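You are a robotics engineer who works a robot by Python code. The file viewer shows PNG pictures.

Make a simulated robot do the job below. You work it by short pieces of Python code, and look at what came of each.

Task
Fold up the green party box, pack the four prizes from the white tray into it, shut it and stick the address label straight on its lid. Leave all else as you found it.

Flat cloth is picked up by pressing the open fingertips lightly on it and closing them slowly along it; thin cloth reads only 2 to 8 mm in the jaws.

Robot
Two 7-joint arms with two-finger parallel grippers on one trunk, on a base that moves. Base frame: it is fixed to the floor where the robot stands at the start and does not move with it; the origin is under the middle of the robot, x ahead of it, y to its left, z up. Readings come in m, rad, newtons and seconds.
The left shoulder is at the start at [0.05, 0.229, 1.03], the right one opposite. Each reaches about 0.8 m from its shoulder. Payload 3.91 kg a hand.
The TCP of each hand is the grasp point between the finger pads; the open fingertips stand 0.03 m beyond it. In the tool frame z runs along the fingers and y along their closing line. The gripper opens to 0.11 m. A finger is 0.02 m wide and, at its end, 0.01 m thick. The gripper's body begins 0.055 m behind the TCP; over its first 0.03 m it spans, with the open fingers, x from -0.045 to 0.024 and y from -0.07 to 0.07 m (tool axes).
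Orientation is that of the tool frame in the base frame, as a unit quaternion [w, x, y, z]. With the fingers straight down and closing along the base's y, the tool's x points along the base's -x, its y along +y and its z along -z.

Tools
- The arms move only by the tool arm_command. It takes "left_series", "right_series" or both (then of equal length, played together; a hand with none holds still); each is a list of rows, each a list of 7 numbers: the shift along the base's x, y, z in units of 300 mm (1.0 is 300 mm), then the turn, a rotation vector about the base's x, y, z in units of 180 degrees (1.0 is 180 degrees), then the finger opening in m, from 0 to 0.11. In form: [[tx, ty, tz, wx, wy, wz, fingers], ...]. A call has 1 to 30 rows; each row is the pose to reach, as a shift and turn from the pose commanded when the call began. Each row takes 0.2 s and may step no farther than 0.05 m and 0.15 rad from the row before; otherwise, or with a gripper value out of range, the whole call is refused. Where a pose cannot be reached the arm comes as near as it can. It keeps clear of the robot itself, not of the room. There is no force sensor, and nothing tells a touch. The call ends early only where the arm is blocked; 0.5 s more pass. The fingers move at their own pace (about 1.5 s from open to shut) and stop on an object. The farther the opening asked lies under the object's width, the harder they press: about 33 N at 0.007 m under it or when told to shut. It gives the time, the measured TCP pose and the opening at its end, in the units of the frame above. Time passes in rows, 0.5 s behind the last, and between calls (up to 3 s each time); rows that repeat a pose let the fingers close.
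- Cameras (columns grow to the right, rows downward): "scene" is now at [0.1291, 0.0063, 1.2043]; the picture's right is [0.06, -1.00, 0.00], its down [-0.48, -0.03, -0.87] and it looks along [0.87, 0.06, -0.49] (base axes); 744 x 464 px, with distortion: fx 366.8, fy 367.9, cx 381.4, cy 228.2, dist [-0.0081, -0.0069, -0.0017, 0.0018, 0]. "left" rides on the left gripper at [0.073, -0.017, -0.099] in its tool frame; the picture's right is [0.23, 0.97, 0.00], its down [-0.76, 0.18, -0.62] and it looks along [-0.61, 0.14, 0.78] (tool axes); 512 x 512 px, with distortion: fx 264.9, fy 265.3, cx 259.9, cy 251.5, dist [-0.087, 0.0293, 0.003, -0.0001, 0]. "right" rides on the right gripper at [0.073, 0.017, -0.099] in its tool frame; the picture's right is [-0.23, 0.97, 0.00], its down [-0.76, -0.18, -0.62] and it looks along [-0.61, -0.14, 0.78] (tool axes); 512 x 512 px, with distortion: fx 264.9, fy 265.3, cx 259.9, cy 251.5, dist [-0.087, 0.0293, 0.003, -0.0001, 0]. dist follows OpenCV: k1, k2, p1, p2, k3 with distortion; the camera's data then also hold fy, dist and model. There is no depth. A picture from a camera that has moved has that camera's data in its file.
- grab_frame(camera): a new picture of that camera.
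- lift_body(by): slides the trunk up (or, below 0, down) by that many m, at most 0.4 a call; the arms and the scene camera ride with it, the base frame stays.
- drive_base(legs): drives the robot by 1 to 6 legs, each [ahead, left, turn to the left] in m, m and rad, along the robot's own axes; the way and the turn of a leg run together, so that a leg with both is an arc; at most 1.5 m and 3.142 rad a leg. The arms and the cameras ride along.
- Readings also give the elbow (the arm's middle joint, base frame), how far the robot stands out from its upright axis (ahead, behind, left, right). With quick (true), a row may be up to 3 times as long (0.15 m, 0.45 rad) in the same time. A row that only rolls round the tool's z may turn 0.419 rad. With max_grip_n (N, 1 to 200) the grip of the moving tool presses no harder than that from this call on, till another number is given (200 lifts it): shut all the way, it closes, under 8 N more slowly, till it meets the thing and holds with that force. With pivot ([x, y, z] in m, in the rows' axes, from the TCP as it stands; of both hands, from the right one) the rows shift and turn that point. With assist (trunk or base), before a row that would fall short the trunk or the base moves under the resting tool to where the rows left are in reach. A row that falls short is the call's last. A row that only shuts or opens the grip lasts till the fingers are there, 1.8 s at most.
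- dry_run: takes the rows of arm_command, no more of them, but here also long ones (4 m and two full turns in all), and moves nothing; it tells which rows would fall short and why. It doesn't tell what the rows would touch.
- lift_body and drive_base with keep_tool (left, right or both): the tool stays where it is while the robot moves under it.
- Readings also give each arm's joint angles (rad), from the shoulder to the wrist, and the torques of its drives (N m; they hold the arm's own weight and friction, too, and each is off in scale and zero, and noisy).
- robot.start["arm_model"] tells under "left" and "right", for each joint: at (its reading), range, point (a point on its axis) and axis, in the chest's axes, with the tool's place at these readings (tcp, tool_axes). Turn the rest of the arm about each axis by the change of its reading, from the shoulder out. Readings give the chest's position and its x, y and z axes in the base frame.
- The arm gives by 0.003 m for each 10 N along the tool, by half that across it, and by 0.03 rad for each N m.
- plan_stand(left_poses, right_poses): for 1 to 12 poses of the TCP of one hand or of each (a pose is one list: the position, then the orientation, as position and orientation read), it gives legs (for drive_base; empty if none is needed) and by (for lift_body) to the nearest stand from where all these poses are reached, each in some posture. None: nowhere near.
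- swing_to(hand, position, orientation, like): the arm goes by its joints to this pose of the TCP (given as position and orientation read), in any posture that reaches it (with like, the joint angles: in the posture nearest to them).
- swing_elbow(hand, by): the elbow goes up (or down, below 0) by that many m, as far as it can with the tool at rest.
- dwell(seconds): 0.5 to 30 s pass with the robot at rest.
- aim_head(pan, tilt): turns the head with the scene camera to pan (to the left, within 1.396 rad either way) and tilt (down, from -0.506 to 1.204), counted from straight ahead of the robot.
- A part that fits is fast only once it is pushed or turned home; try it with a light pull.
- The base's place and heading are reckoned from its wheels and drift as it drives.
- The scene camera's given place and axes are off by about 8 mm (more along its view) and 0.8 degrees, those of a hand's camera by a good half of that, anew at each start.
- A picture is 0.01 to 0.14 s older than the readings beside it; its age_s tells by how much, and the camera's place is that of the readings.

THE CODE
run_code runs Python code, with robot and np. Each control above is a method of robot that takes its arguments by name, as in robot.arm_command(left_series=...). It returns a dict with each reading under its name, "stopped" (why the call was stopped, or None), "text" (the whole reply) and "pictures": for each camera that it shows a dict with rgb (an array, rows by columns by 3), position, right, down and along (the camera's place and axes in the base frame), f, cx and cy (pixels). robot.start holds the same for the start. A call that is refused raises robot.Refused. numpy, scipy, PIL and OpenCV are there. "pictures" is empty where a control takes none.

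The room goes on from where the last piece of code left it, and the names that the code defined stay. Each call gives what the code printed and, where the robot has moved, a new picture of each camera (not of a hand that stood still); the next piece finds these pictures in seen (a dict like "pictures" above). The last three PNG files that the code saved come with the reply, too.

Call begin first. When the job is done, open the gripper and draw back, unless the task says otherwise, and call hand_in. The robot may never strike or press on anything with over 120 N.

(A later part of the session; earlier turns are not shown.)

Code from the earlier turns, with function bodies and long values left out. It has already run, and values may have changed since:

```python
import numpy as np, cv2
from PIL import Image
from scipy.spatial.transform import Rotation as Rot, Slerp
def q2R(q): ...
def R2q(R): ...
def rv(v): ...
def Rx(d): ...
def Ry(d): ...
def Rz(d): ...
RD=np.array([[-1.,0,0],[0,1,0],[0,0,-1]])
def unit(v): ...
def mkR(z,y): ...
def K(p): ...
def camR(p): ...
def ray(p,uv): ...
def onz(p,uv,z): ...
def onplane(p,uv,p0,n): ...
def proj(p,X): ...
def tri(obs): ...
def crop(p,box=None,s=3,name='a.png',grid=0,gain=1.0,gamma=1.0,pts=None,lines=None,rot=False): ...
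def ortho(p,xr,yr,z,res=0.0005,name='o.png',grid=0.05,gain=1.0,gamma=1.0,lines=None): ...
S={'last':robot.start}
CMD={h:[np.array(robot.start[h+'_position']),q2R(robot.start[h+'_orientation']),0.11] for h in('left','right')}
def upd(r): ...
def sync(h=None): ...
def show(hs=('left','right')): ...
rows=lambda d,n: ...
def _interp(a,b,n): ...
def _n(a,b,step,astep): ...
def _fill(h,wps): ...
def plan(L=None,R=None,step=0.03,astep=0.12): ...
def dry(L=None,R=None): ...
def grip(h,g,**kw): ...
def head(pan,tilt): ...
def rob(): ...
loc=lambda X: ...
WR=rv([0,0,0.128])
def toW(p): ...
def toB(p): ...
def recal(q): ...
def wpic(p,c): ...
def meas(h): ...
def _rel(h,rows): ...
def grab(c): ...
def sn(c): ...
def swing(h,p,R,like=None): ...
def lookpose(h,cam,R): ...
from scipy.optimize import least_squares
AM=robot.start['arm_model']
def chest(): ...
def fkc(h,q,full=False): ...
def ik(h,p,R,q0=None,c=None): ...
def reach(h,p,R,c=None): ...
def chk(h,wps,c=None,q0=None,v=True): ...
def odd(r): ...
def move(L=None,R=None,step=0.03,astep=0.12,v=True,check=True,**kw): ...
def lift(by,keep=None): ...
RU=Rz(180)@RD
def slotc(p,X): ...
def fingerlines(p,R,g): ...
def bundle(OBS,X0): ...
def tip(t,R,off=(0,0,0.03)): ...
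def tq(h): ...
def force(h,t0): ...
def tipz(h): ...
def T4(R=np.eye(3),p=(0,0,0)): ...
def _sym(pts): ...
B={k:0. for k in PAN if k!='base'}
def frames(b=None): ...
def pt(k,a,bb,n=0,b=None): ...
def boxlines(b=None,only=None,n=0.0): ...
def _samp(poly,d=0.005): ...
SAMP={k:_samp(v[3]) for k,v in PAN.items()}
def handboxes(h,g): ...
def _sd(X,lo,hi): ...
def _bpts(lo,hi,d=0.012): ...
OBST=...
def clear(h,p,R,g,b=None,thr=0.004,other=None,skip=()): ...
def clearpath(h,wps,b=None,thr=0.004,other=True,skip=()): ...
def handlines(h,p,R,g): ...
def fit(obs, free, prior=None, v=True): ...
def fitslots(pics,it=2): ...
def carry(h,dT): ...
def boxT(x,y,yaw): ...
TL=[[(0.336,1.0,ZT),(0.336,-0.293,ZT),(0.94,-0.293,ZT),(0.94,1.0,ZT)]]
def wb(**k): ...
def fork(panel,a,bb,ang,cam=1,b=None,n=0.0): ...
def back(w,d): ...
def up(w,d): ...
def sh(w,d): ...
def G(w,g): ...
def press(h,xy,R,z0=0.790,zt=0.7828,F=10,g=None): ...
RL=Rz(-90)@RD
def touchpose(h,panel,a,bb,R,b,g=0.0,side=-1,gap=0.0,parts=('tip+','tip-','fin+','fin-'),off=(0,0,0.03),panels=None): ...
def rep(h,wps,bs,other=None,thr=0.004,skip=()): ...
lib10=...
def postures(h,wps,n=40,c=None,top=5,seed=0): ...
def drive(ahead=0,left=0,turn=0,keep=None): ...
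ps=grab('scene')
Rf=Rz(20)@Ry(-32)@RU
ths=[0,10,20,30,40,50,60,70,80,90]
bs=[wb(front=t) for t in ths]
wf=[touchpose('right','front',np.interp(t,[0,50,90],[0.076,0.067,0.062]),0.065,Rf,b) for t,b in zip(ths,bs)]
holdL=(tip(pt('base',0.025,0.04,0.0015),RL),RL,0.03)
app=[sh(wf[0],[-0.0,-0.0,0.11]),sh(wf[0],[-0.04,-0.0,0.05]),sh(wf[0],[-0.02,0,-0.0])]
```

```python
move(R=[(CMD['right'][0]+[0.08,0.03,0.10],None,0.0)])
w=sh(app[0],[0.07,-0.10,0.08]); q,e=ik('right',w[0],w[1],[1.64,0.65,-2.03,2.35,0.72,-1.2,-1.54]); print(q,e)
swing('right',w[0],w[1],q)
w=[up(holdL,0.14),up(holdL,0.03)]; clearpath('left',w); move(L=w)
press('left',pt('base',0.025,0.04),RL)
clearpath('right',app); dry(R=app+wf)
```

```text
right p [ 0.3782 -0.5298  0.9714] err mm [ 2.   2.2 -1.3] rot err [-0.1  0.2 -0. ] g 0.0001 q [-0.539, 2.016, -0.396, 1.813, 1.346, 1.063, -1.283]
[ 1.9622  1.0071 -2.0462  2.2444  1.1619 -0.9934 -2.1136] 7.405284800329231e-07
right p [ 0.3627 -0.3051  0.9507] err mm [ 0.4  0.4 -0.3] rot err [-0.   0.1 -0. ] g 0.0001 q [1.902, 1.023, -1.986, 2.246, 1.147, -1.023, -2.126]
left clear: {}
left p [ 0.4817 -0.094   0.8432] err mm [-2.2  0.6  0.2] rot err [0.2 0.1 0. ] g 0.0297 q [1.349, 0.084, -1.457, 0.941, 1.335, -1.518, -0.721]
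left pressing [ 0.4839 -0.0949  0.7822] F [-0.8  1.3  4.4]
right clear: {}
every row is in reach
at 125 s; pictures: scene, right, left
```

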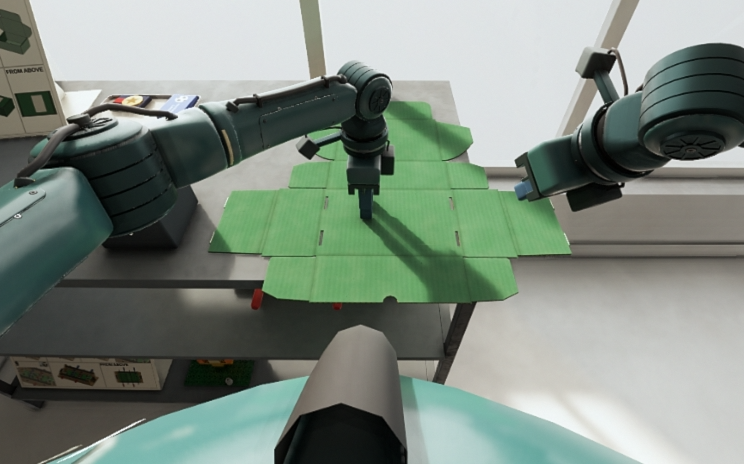

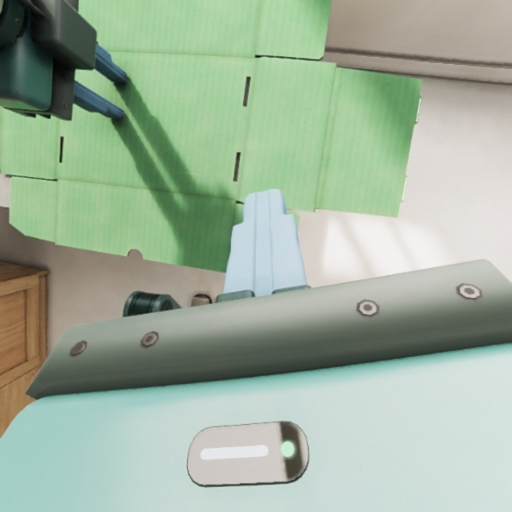

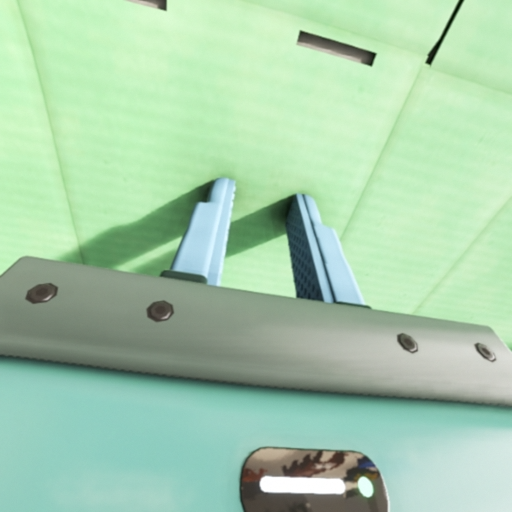

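```python
move(L=[(CMD['left'][0]-[0,0,0.0025],)]); print(force('left',S['leftt0']))
move(R=app,step=0.02); t0=tq('right')
move(R=wf[:6],step=0.008); print(force('right',t0))
B['front']=50
ps=grab('scene'); crop(ps,(200,80,620,380),3.5,'a.png',lines=boxlines())
```

```text
left p [ 0.4838 -0.0957  0.814 ] err mm [-0.1 -1.2  6.1] rot err [ 0.1 -0.1  0. ] g 0.0298 q [1.302, 0.056, -1.466, 0.871, 1.306, -1.468, -0.757]
[-1.3081  1.8187  6.7667]
right p [ 0.2752 -0.2044  0.762 ] err mm [2.8 1.1 1. ] rot err [-0.1 -0.  -0.2] g 0.0001 q [1.375, 0.578, -2.157, 2.204, 0.37, -1.159, -1.422]
right p [ 0.31   -0.2049  0.8454] err mm [0.1 0.5 0. ] rot err [ 0.   0.1 -0.2] g 0.0001 q [1.602, 0.634, -2.051, 2.267, 0.682, -1.14, -1.566]
[-4.1481 -1.2048 -2.6182]
at 134 s; pictures: scene, right, a.png
```

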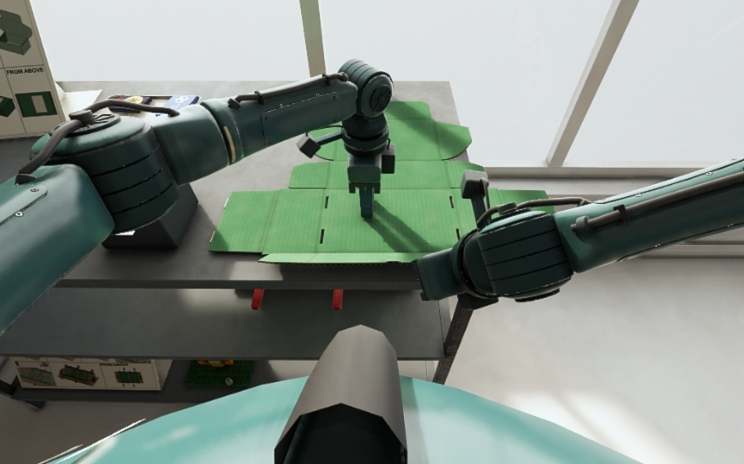

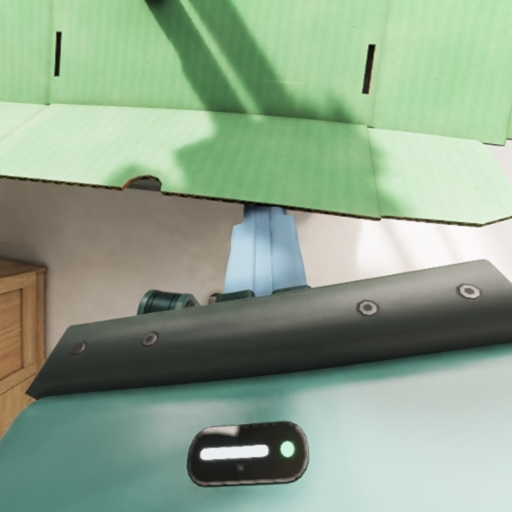

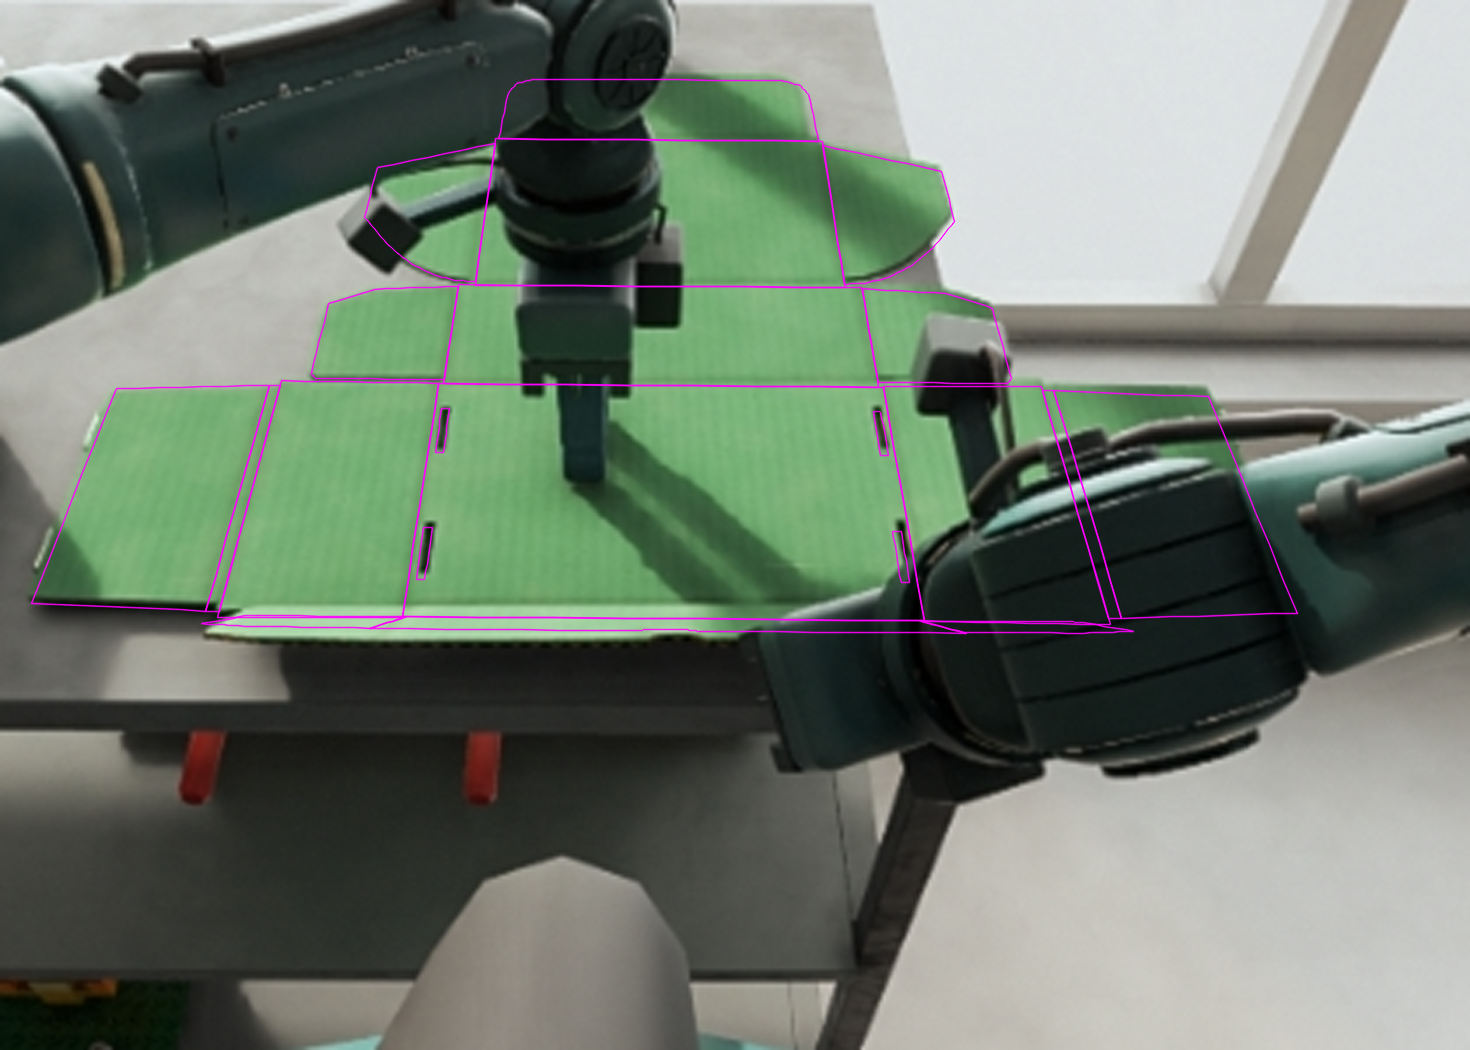

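```python
move(L=[(CMD['left'][0]-[0,0,0.004],)]); print(force('left',S['leftt0']))
move(R=wf[6:],step=0.008); print(force('right',t0))
B['front']=90
pa=grab('scene'); a=crop(pa,(240,150,560,330),4,None,lines=boxlines())
move(R=wf[8:4:-1]+[sh(wf[4],[-0.02,0,0.0]),sh(wf[4],[-0.02,0,0.05])],step=0.01)
ps=grab('scene'); b=crop(ps,(240,150,560,330),4,None,grid=10)
Image.fromarray(np.vstack([a,b])).save('a.png')
```

```text
left p [ 0.4844 -0.0968  0.8137] err mm [ 0.5 -2.3  9.8] rot err [0. 0. 0.] g 0.0293 q [1.309, 0.052, -1.484, 0.862, 1.325, -1.456, -0.759]
[ 0.0493  1.0323 14.1024]
right p [ 0.3552 -0.2042  0.8689] err mm [-1.9  1.1 -0. ] rot err [-0.1  0.3 -0.2] g 0.0001 q [1.698, 0.618, -2.04, 2.138, 0.845, -1.038, -1.689]
[-8.1073 -4.8242 -1.6019]
right p [ 0.2809 -0.2077  0.8852] err mm [ 0.2 -2.2  1.9] rot err [-0.1  0.1 -0. ] g 0.0001 q [1.693, 0.653, -2.018, 2.409, 0.764, -1.223, -1.52]
at 140 s; pictures: scene, right, a.png
```

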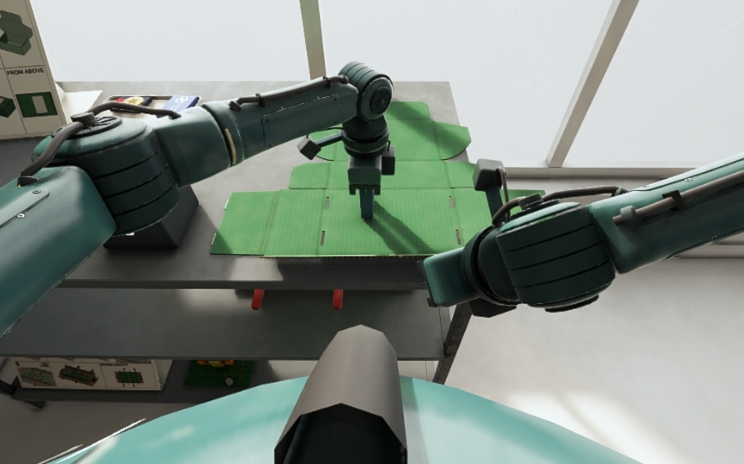

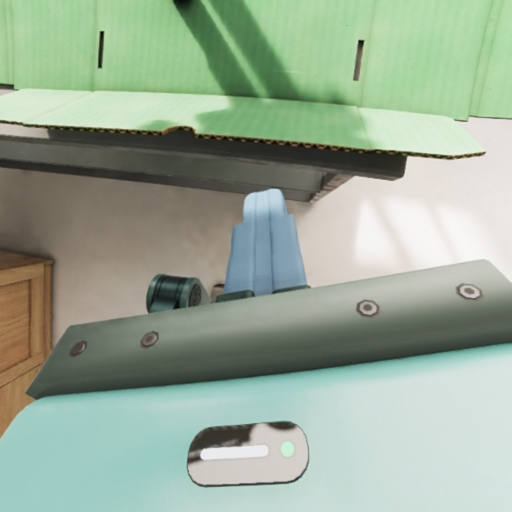

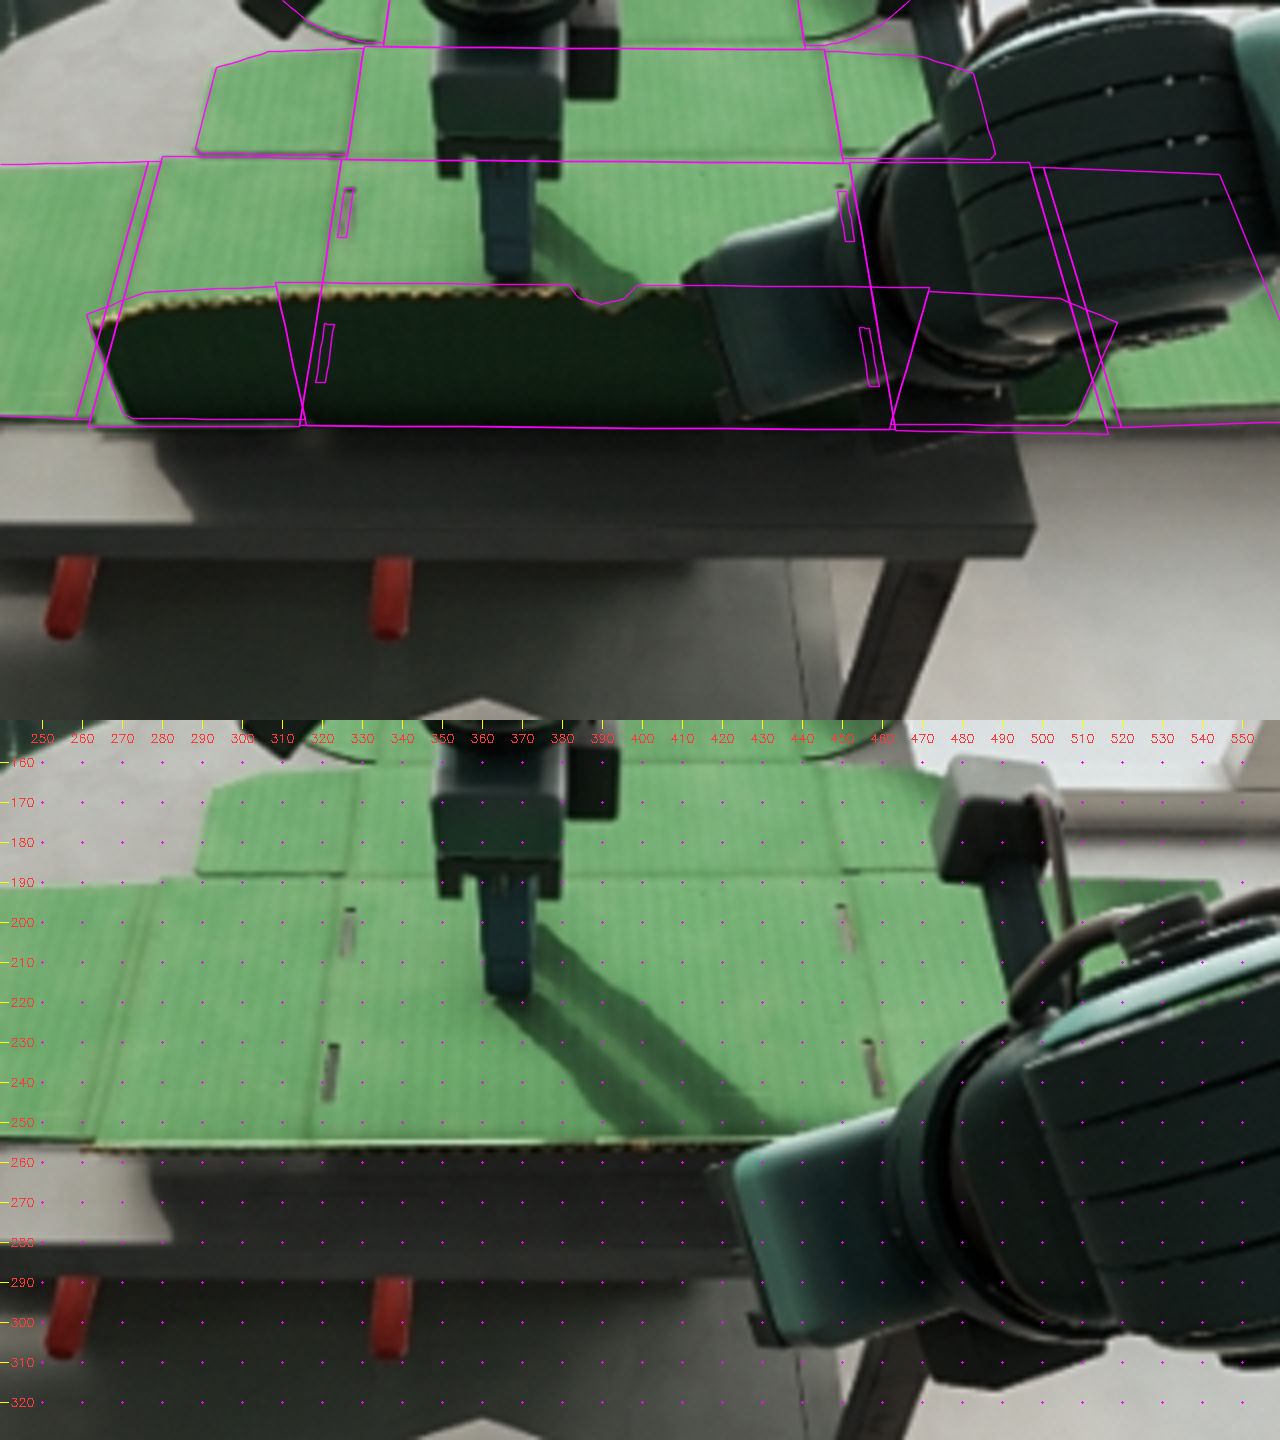

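```python
lib11 = r'''
def fite(obs,free,v=True,set=True):
    """obs: (picture,(panel,a,b[,n]),uv) points, or (picture,(panel,(a,b),(a,b)[,n]),uv) points on a line"""
    x0=np.array([B[k] for k in free]); sc=np.array([0.001 if k in('x','y','z') else 1. for k in free])
    def f(x):
        b=dict(B); b.update(zip(free,x*sc)); F=frames(b); r=[]
        for p,q,uv in obs:
            n=q[3] if len(q)>3 else 0
            if isinstance(q[1],tuple):
                A,C=[(F[q[0]]@np.array([e[0],e[1],n,1]))[:3]-p['position'] for e in q[1:3]]
                r.append(unit(np.cross(A,C))@ray(p,uv)[0]*p['f'])
            else: r+=list(proj(p,(F[q[0]]@np.array([q[1],q[2],n,1]))[:3])[0]-np.array(uv))
        return np.r_[r,(x-x0/sc)*0.01]
    s=least_squares(f,x0/sc); o={k:float(x) for k,x in zip(free,s.x*sc)}
    if set: B.update(o)
    if v: print({k:round(o[k],4) for k in free},'res',np.round(s.fun[:-len(free)],1))
    return o
def over(p,box=None,s=3,name='a.png',only=None,b=None,grid=0,gamma=1.0):
    a=crop(p,box,s,None,lines=boxlines(b,only),gamma=gamma,grid=grid)
    if name: Image.fromarray(a).save(name)
    return a
'''
open('lib11.py','w').write(lib11); exec(lib11)
pr=sn('right'); fitslots([ps]); B['front']=50
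fite([(pr,('front',(0.083,-0.1),(0.083,0.1)),(250,137.5)),(ps,('front',(0.083,-0.1),(0.083,0.1)),(350,256.5))],['front'])
over(pr,(0,0,512,220),3,'a.png',grid=20)
RL2=Rx(-30)@Rz(-90)@RD; print(RL2[:,2])
def onfloor(xy,R,g=0.0,z=0.783):
    c=np.array([R@np.array([sx*0.01,sy*(g/2+0.01),0.03]) for sx in(1,-1) for sy in(1,-1)]); lo=c[c[:,2]<c[:,2].min()+1e-4].mean(0)
    return (np.array([xy[0],xy[1],z])-lo,R,g)
holdL=onfloor(pt('base',0.03,0.01),RL2)
ths=[50,70,90,100,110,120,130,140]; bs=[wb(front=t) for t in ths]
wf=[touchpose('right','front',np.interp(t,[0,50,90],[0.076,0.067,0.064]),0.035,Rf,b) for t,b in zip(ths,bs)]
rep('right',wf,bs,holdL); print(clear('left',*holdL,bs[-1]))
```

```text
{'x': 0.4614, 'y': -0.1362, 'yaw': 1.3259} res [-0.2  0.   0.   0.2  0.1 -0.1  0.1 -0.1]
{'front': 51.9768} res [ 0.1 -0.3]
[ 0.    -0.5   -0.866]
[ 0.328 -0.174  0.82 ] r0.31  {'tip+:front': 2.8, 'fin+:front': 0.0}
[ 0.352 -0.174  0.839] r0.32  {'tip+:front': 0.1, 'fin+:front': 3.3, 'tip-:front': 2.8}
[ 0.374 -0.173  0.845] r0.34  {'tip+:front': 0.1, 'tip-:front': 3.1}
[ 0.387 -0.173  0.846] r0.35  {'tip+:front': 0.0, 'tip-:front': 2.8}
[ 0.4   -0.173  0.844] r0.36  {'tip+:front': 0.0, 'tip-:front': 1.8}
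[ 0.411 -0.172  0.841] r0.37  {'tip+:front': 0.0, 'tip-:front': 3.2}
[ 0.422 -0.172  0.835] r0.39  {'tip+:front': 0.0, 'tip-:front': 2.9}
[ 0.432 -0.172  0.826] r0.40  {'tip+:front': 0.0, 'tip-:front': 2.4}
q [ 1.64  0.48 -2.01  1.86  0.92 -0.94 -1.82]
{'tip+:base': 0.7, 'tip-:base': 0.8, 'tip+:table': 3.0, 'tip-:table': 3.0}
at 140 s; pictures: a.png
```

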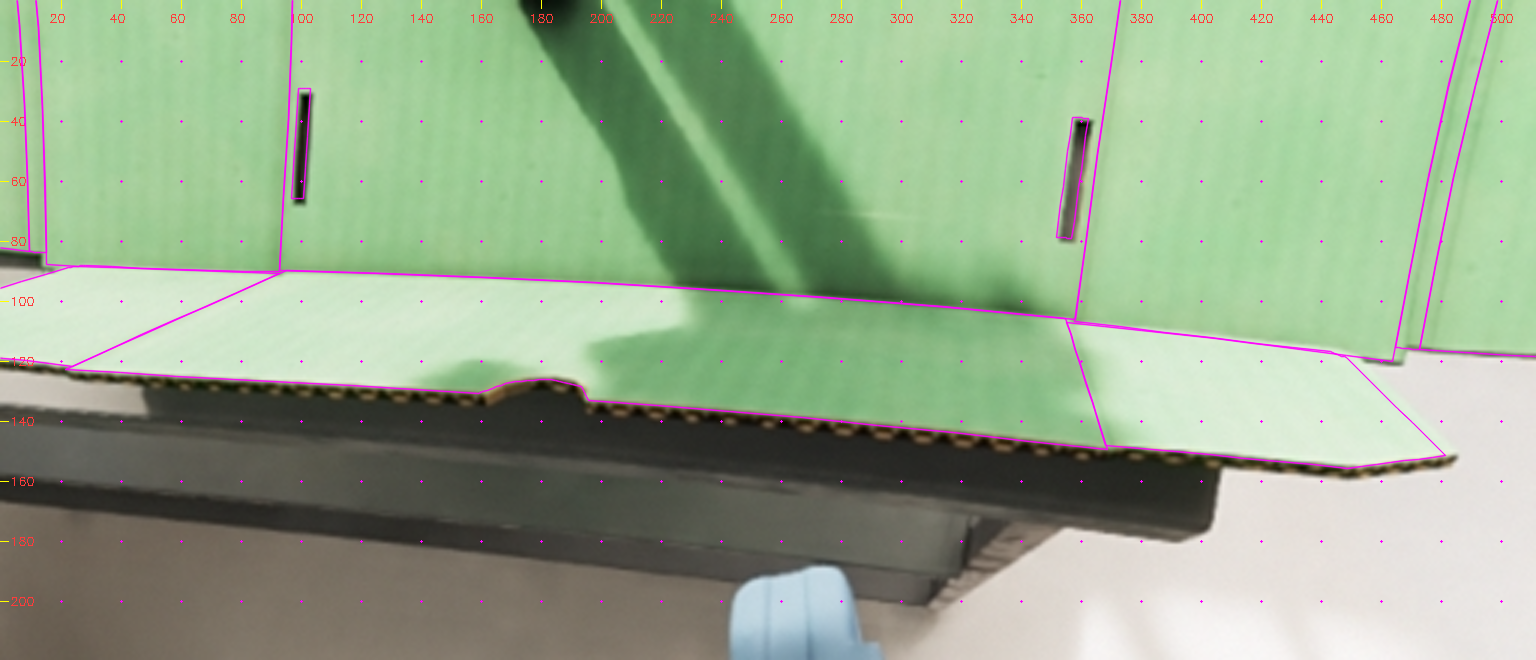

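```python
def pressw(h,w,dz=0.007):
    move(**{h[0].upper():[up(w,0.006)]},step=0.012,v=False); t0=tq(h); S[h+'t0']=t0; e=meas(h)[0][2]-CMD[h][0][2]
    move(**{h[0].upper():[up(w,-dz-e)]},step=0.004,v=False); print(h,'pressing: dz',np.round((meas(h)[0]-w[0])*1000,1),'F',np.round(force(h,t0),1))
move(L=[(CMD['left'][0]+[0,0,0.03],None,0.0),up(holdL,0.03)])
pressw('left',holdL,0.008)
w=[sh(wf[0],[-0.015,0,0.0])]; clearpath('right',w+wf[:1]); move(R=w); t0=tq('right')
move(R=wf[:7],step=0.008); print(force('right',t0))
B['front']=130
pa=grab('scene'); pb=grab('right'); a=over(pa,(240,150,560,330),4,None)
move(R=wf[5:1:-1]+[sh(wf[1],[-0.02,0,0.0]),sh(wf[1],[-0.02,0,0.04])],step=0.01)
B['front']=90; ps=grab('scene'); b=over(ps,(240,150,560,330),4,None,grid=10)
Image.fromarray(np.vstack([a,b])).save('a.png'); B['front']=130; over(pb,(0,0,512,300),3,'b.png',grid=20)
```

```text
left p [ 0.4899 -0.1197  0.8439] err mm [-1.3 -0.6 -0.1] rot err [0.1 0.1 0. ] g 0.0 q [1.183, 0.223, -1.21, 1.019, 1.515, -1.255, -0.911]
left pressing: dz [-0.6 -0.5  0.2] F [-3.4  2.9 13. ]
right clear: {'fin+:front': (2.6, 1.0)}
right p [ 0.2974 -0.1811  0.8457] err mm [-0.9 -1.4  0. ] rot err [-0.2 -0.2 -0.1] g 0.0001 q [1.59, 0.538, -2.039, 2.267, 0.681, -1.201, -1.489]
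right p [ 0.4079 -0.1771  0.8614] err mm [0.4 0.4 1.3] rot err [-0.1  0.1 -0.3] g 0.0001 q [1.649, 0.504, -1.984, 1.906, 0.929, -0.983, -1.808]
[-5.9837 -1.5877 -3.0721]
right p [ 0.317  -0.1771  0.9047] err mm [0.2 2.  0.6] rot err [-0.1  0.1 -0.3] g 0.0001 q [1.752, 0.559, -1.944, 2.267, 0.923, -1.19, -1.592]
at 153 s; pictures: scene, right, left, a.png, b.png
```

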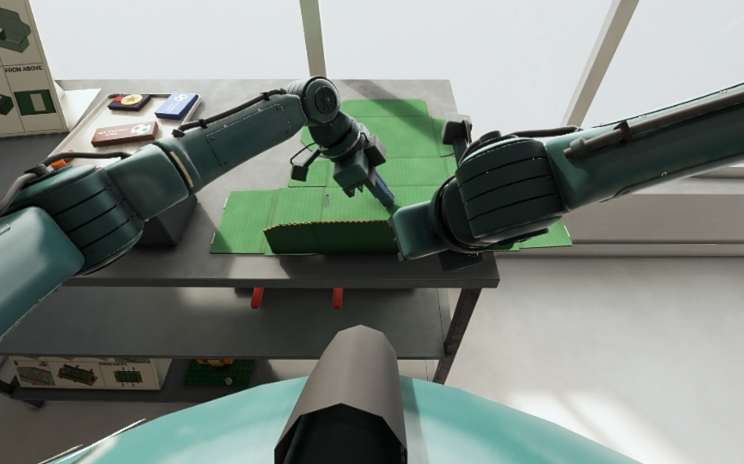

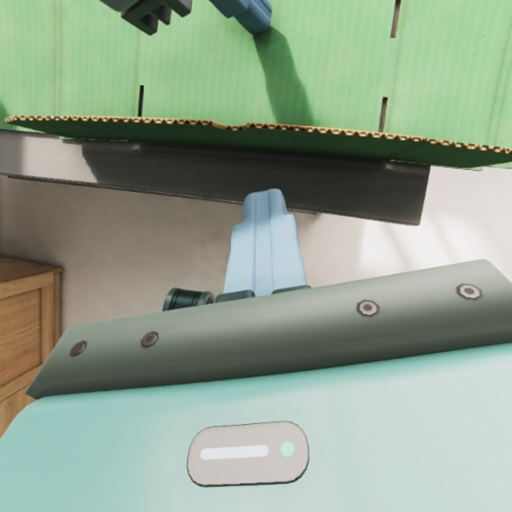

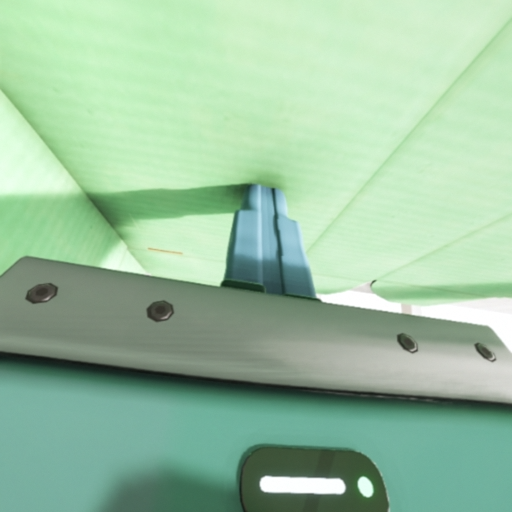

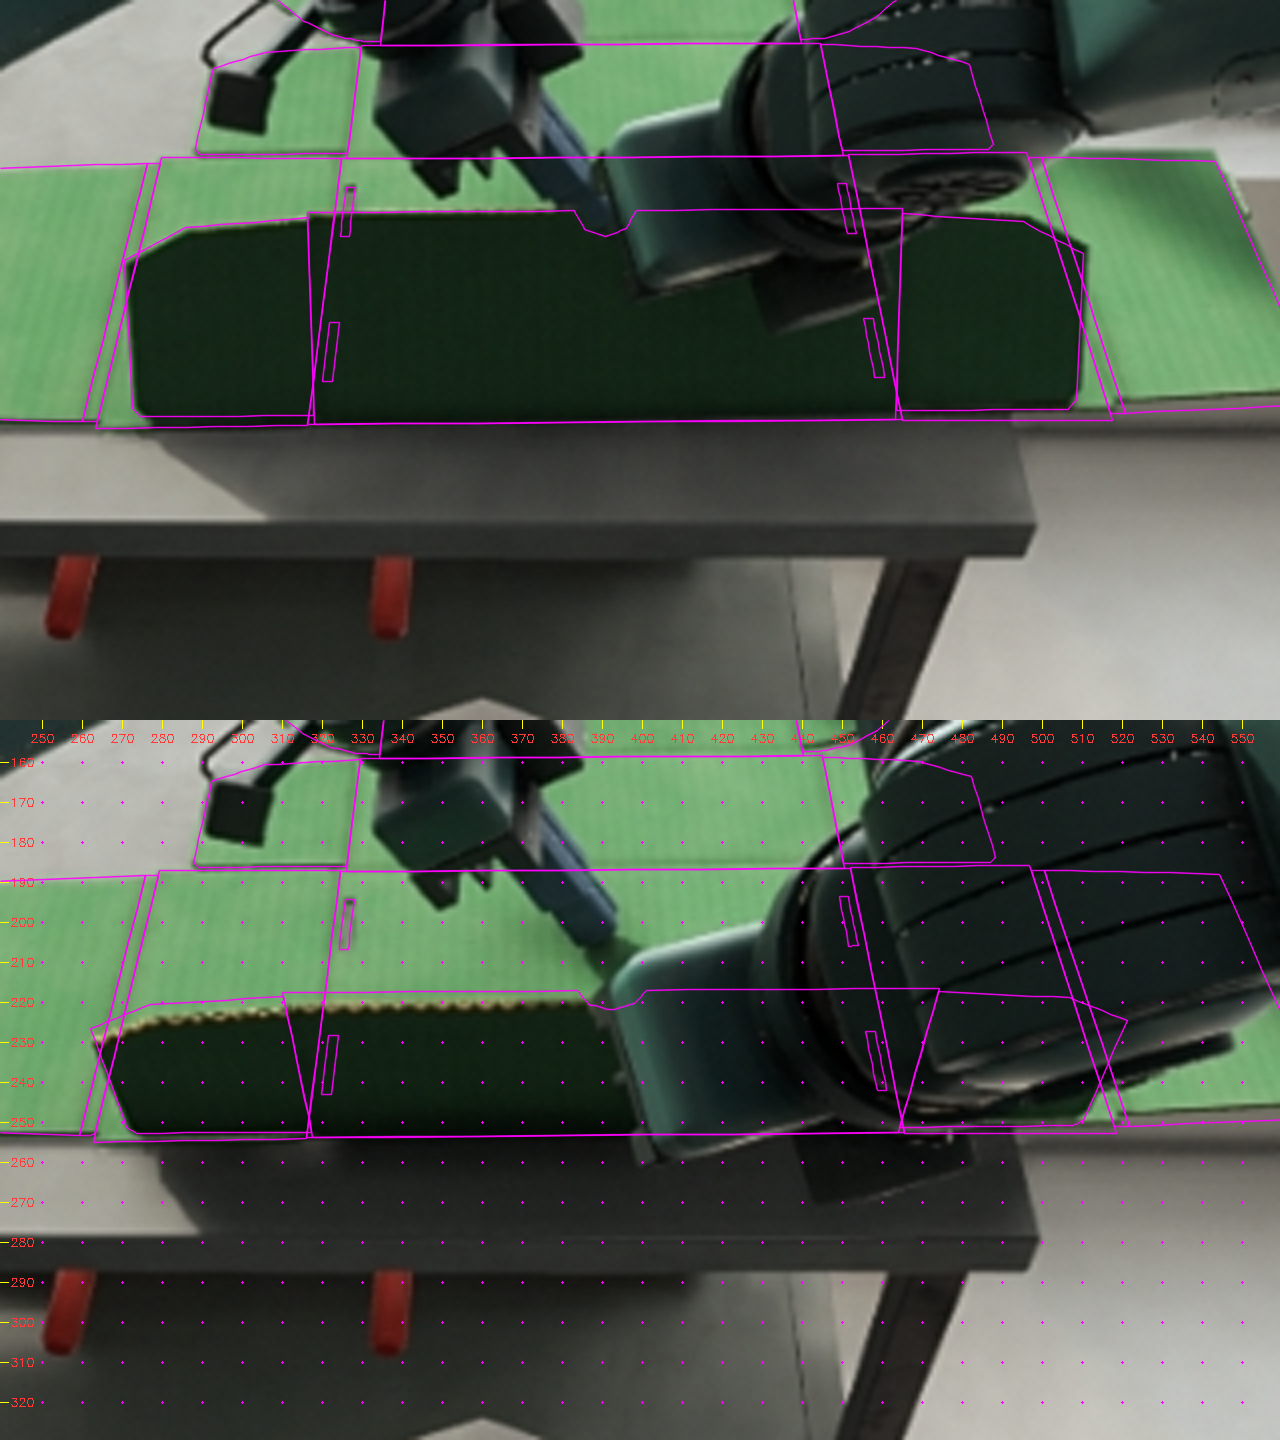

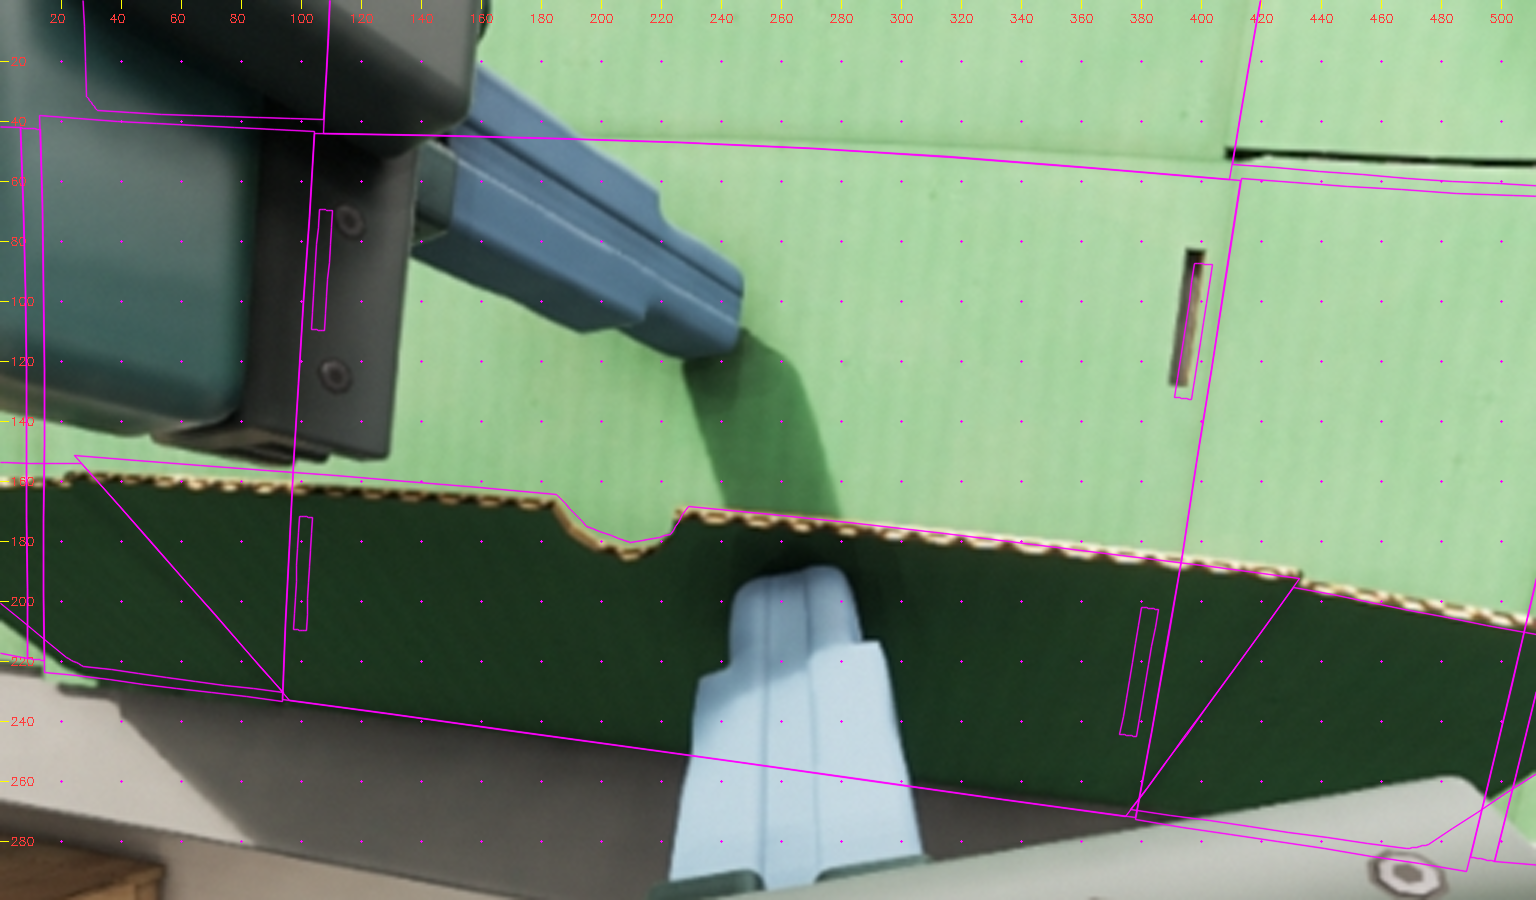

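```python
pr=sn('right'); ps=grab('scene'); B['front']=86
fitslots([ps,pr]) 
fite([(pr,('front',(0.083,-0.1),(0.083,0.1)),(300,129)),(pr,('front',(0.083,-0.1),(0.083,0.1)),(140,119.5))],['front'])
def dirR(az,el,roll):
    # fingers point along azimuth az (deg from +x), el deg below level; roll 0 = camera on top
    return Rz(az)@Ry(-(90-el))@RU@Rz(roll)
def mind(h,w,X):
    H=handboxes(h,w[2]); Y=(X-w[0])@w[1]; return min(_sd(Y,*v).min() for v in H.values())
def cloud(bs,panels,dec=3):
    out=[]
    for b in bs:
        F=frames(b); out+=[(SAMP[k][::dec]@F[k].T)[:,:3] for k in panels]
    return np.vstack(out)
def envd(h,w,skiptip=True):
    d=9
    for n,(lo,hi) in handboxes(h,w[2]).items():
        X=_bpts(lo,hi,0.03)@w[1].T+w[0]
        for k,(l2,h2) in OBST.items():
            if k=='table' and n[:3] in('tip','fin'): continue
            d=min(d,_sd(X,l2,h2).min()-(0.003 if k=='table' else 0))
    return d
rng=np.random.default_rng(0)
for fr in(86,60):
    X=np.vstack([cloud([wb(back=t,lid=l) for t,l in((135,0),(135,12),(120,10))],['back','eBL','lid','wL','tuck'],6),cloud([wb(front=fr)],['front','eFL'],4)])
    out=[]
    for i in range(5000):
        u,v=rng.uniform(-0.05,0.03),rng.uniform(-0.05,0.13); az,el,ro=rng.uniform(-110,0),rng.uniform(20,70),rng.uniform(-180,180)
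        w=onfloor(pt('base',u,v),dirR(az,el,ro)); d=mind('left',w,X)
        if d>0.001:
            d=min(d,envd('left',w))
            if d>0.001: out.append((v,u,az,el,ro,d))
    print(fr,len(out)); print(np.array(sorted(out))[:12])
```

```text
{'x': 0.4612, 'y': -0.1366, 'yaw': 1.3893} res [-0. -0.]
{'front': 84.4616} res [-0.6  0.7]
86 1
[[  0.1269   0.0116 -69.1968  27.9439   4.5566   0.005 ]]
60 1
[[  0.1217   0.0077 -78.5413  26.8674   5.8743   0.0015]]
at 153 s; pictures: none, as the robot has not moved
```

```python
move(L=[up(CMD['left'],0.14),([0.42,0.08,0.98],Rz(-30)@RD)])
move(R=[([0.36,-0.30,0.96],None),([0.40,-0.48,0.96],None)])
drive(0.085,-0.10,0); drive(0,0,np.radians(20)); lift(-0.05,'both')
head(-0.15,0.85)
def chest():
    r=S['last']; return toW(r['chest position']), WR.T@np.array(r['chest axes']).T
def ik(h,p,R,q0=None,c=None):
    c0,Rc=chest()
    if c is None: c=c0
    if q0 is None: q0=S['last'][h+'_joint angles']
    lo,hi=np.array(AM[h]['range']).T; q=np.clip(np.array(q0,float),lo,hi); p=(np.array(p)-c)@Rc; R=Rc.T@R
    for it in range(60):
        T,RT,pts,axs=fkc(h,q,True)
        e=np.r_[p-T,0.2*Rot.from_matrix(R@RT.T).as_rotvec()]
        if np.linalg.norm(e)<1e-4: break
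        J=np.vstack([np.cross(axs,T-pts).T,0.2*axs.T]); free=np.ones(7,bool)
        for k in range(4):
            Jf=J*free; dq=Jf.T@np.linalg.solve(Jf@Jf.T+2e-4*np.eye(6),e)
            bad=((q<=lo+1e-6)&(dq<0))|((q>=hi-1e-6)&(dq>0))
            if not bad.any(): break
            free&=~bad
        q=np.clip(q+dq*min(1,0.3/max(1e-9,np.abs(dq).max())),lo,hi)
    return q,np.linalg.norm(e)
def reach(h,p,R,c=None):
    c0,Rc=chest()
    if c is None: c=c0
    return np.linalg.norm(np.array(p)-R[:,2]*0.19-(c+Rc@np.array([0.05,0.229 if h=='left' else -0.229,0])))
def force(h,t0):
    T,RT,pts,axs=fkc(h,S['last'][h+'_joint angles'],True); T=T+RT[:,2]*0.03
    J=np.cross(axs,T-pts); w=np.array([1,1,1,1,1.5,1.5,1.5])
    return chest()[1]@(-np.linalg.lstsq(J*w[:,None],(tq(h)-t0)*w,rcond=None)[0])
ps=grab('scene'); fitslots([ps]); crop(ps,(140,40,644,340),3,'a.png',lines=boxlines()+TL)
X=np.vstack([cloud([wb(back=t,lid=l) for t,l in((105,14),(90,12))],['back','eBL','lid','wL','tuck'],6),cloud([B],['front','eFL'],4)])
out=[]
for i in range(6000):
    u,v=rng.uniform(-0.02,0.03),rng.uniform(-0.05,0.05); az,el,ro=rng.uniform(-100,0),rng.uniform(35,80),rng.uniform(-180,180)
    w=onfloor(pt('base',u,v),dirR(az,el,ro)); d=mind('left',w,X)
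    if d>0.001: out.append((-d,u,v,az,el,ro))
print(np.array(sorted(out))[:15])
```

```text
left p [0.418  0.0813 0.9802] err mm [-2.   1.3  0.2] rot err [-0.3 -0.   0.3] g 0.0 q [1.468, 0.691, -1.255, 1.592, 1.496, -1.819, 0.358]
right p [ 0.4012 -0.4795  0.9621] err mm [1.2 0.5 2.1] rot err [ 0.1 -0.  -0.1] g 0.0001 q [1.908, 1.398, -1.925, 1.944, 1.497, -0.983, -2.915]
chest [-0.0021 -0.2183  1.1173] heading 0.0010000000000000009
chest [-0.0019 -0.2186  1.1173] heading 0.353
chest [-0.0016 -0.2183  1.0687]
{'x': 0.4626, 'y': -0.1366, 'yaw': 2.3278} res [ 0.  0. -0. -0.]
[[ -0.0132  -0.0122   0.0052 -43.1051  59.0826 136.9004]
 [ -0.013   -0.0141   0.0011  -1.2772  66.8325 179.211 ]
 [ -0.011   -0.0163  -0.0243  -7.2292  65.7408 172.733 ]
 [ -0.0108  -0.0043  -0.0182 -42.2566  54.6593 146.7759]
 [ -0.0106   0.0012   0.0174 -24.3053  59.0172 163.9666]
 [ -0.0104  -0.0049  -0.0323 -23.7083  60.1262 150.5277]
 [ -0.01     0.0115  -0.0358 -21.6319  51.7095 156.5796]
 [ -0.0091   0.0077  -0.0095 -13.2937  57.6165 167.7756]
 [ -0.0089  -0.0091   0.0238 -36.8413  59.1928 151.6199]
 [ -0.0085  -0.0051   0.0228 -48.896   52.4135 139.461 ]
 [ -0.0084  -0.0009  -0.0288  -9.451   57.4573 172.3402]
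 [ -0.008   -0.0184  -0.0063 -42.991   56.8344 141.4958]
 [ -0.0078   0.005    0.0157 -18.8826  59.3423 161.048 ]
 [ -0.0069  -0.0086   0.007  -18.8372  66.7818 163.6274]
 [ -0.0068  -0.0032  -0.0101  -2.0783  58.5219 179.0396]]
at 165 s; pictures: scene, right, left, a.png
```

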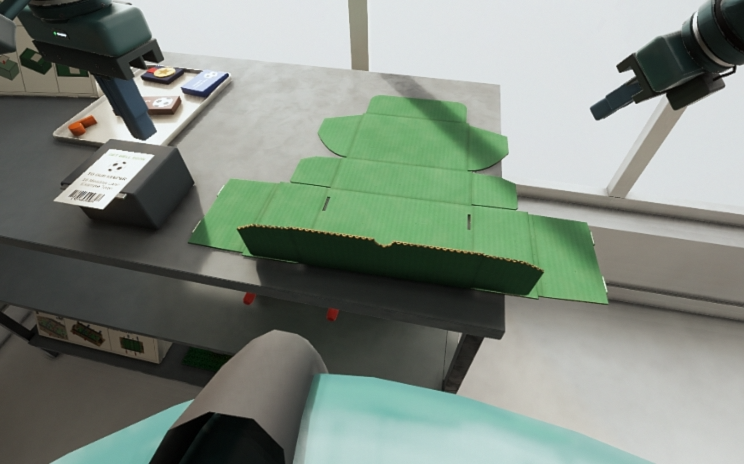

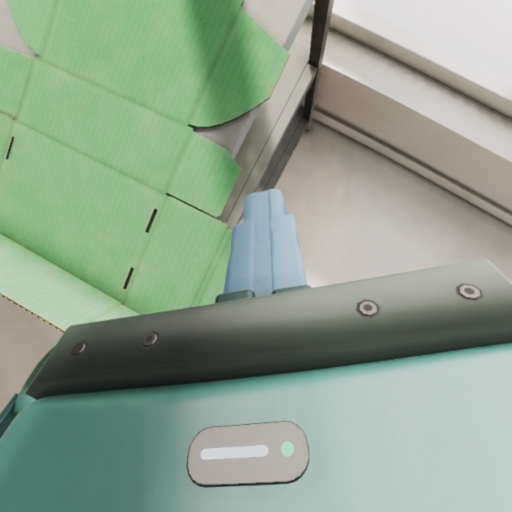

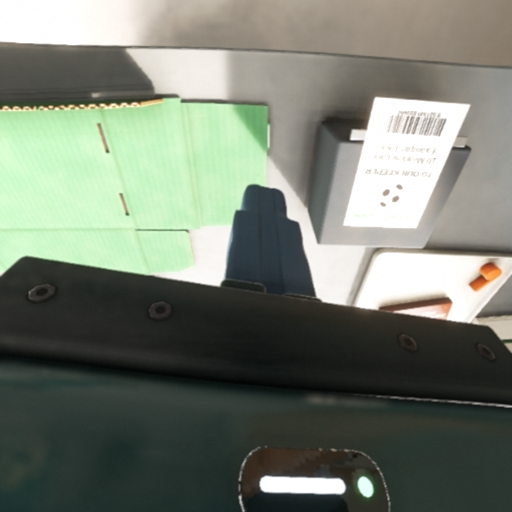

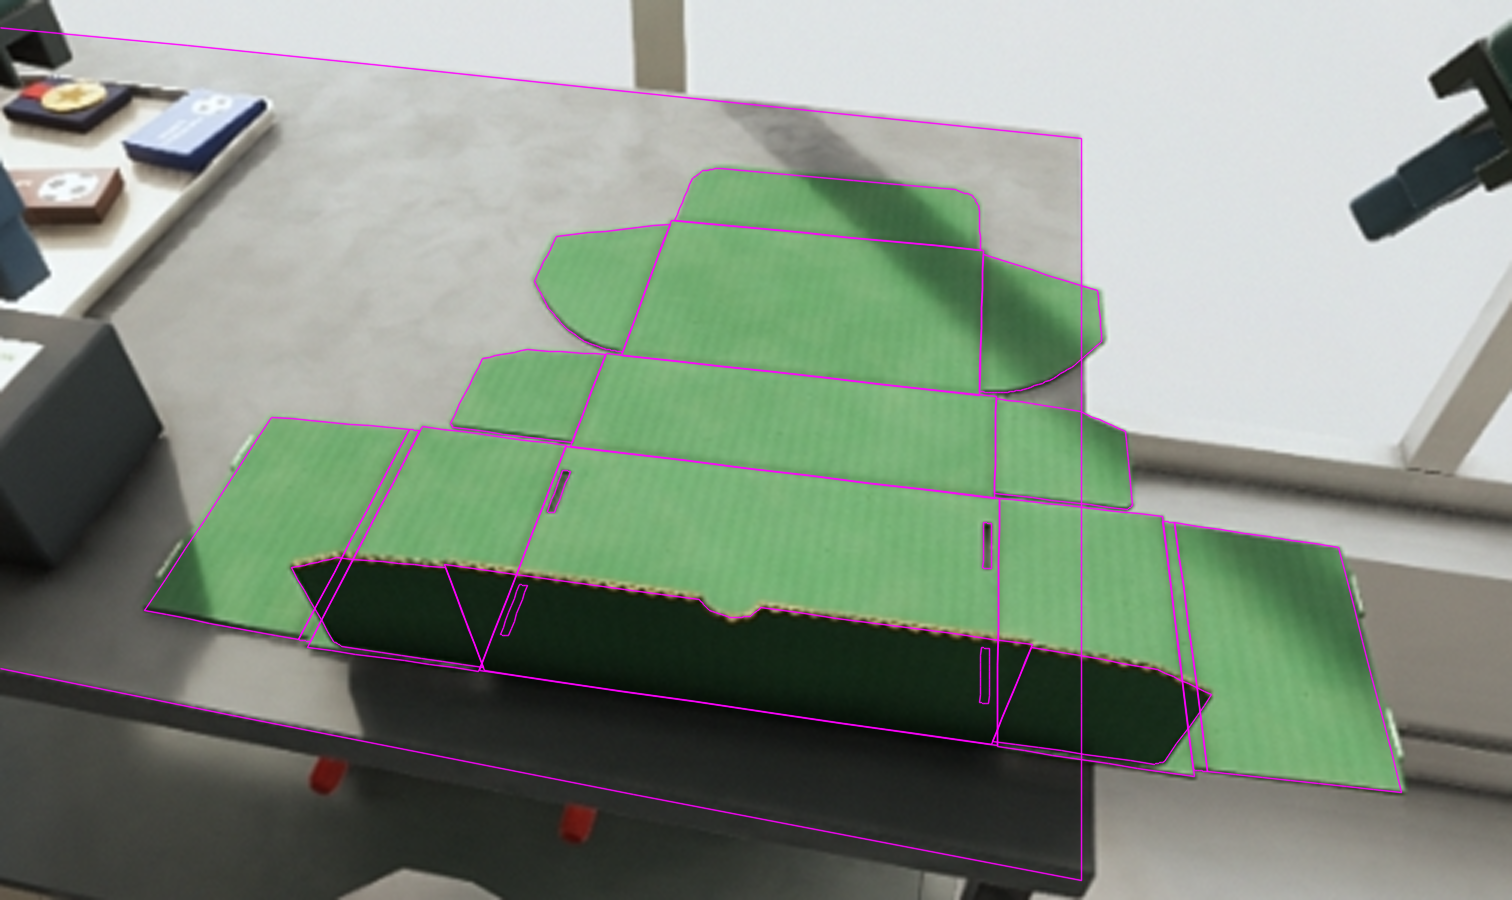

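```python
pr=sn('right'); fitslots([ps,pr])
def lidbend(t,f=0.41): return f*min(t,23+0.15*t)
wp=fork('iR',0.048,0.0,180,-1); print(wp)
bt=wb(x=0.455,y=-0.162,yaw=0)
def lidpath(b,ths,a=0.05,bb=-0.097):
    out=[];bs=[]
    for t in ths:
        c=dict(b); c.update(back=t,lid=lidbend(t)); bs.append(c); out.append(fork('lid',a,bb,90,-1,c))
    return out,bs
wl,bs=lidpath(bt,[10,20,40,60,80,100,120,135])
print([round(reach('right',*w),2) for w in wl])
res=postures('right',[up(back(wp,0.06),0.12),back(wp,0.06),wp,back(wl[0],0.1)]+wl,80,top=8)
```

```text
{'x': 0.4627, 'y': -0.1374, 'yaw': 2.3626} res [ 0.5  0.   0.4  0.1 -0.9 -0.2]
(array([ 0.4744, -0.4212,  0.7815]), array([[ 0.9991,  0.    , -0.0412],
       [ 0.0412,  0.    ,  0.9991],
       [ 0.    , -1.    ,  0.    ]]))
[np.float64(0.6), np.float64(0.58), np.float64(0.54), np.float64(0.5), np.float64(0.45), np.float64(0.41), np.float64(0.38), np.float64(0.37)]
margin -0.00 [-0.51  1.21  0.34  1.51  2.86 -1.44  2.93] -> [ 0.97  0.61 -0.5   0.13  2.3  -1.78  2.49] elbow [ 0.01 -0.74  0.97] 0.88
margin -0.00 [-0.51  1.21  0.34  1.51  2.86 -1.44  2.93] -> [ 0.97  0.61 -0.5   0.13  2.3  -1.78  2.49] elbow [ 0.01 -0.74  0.97] 0.88
margin -0.00 [-0.51  1.21  0.34  1.51  2.86 -1.44  2.93] -> [ 0.97  0.61 -0.5   0.13  2.3  -1.78  2.49] elbow [ 0.01 -0.74  0.97] 0.88
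margin -0.00 [-0.51  1.21  0.34  1.51  2.86 -1.44  2.93] -> [ 0.97  0.61 -0.5   0.13  2.3  -1.78  2.49] elbow [ 0.01 -0.74  0.97] 0.88
margin -0.00 [-0.51  1.21  0.34  1.51  2.86 -1.44  2.93] -> [ 0.97  0.61 -0.49  0.13  2.3  -1.78  2.49] elbow [ 0.01 -0.74  0.97] 0.88
margin -0.00 [-0.5   1.2   0.34  1.51  2.85 -1.45  2.94] -> [ 0.97  0.61 -0.49  0.13  2.29 -1.78  2.49] elbow [ 0.01 -0.74  0.97] 0.88
margin -0.00 [-0.49  1.19  0.34  1.51  2.84 -1.45  2.95] -> [ 0.97  0.61 -0.48  0.13  2.28 -1.78  2.49] elbow [ 0.01 -0.74  0.96] 0.88
margin -0.00 [-0.46  1.16  0.35  1.51  2.8  -1.46  2.99] -> [ 0.97  0.61 -0.45  0.13  2.25 -1.78  2.5 ] elbow [ 0.01 -0.73  0.95] 0.88
at 165 s; pictures: none, as the robot has not moved
```

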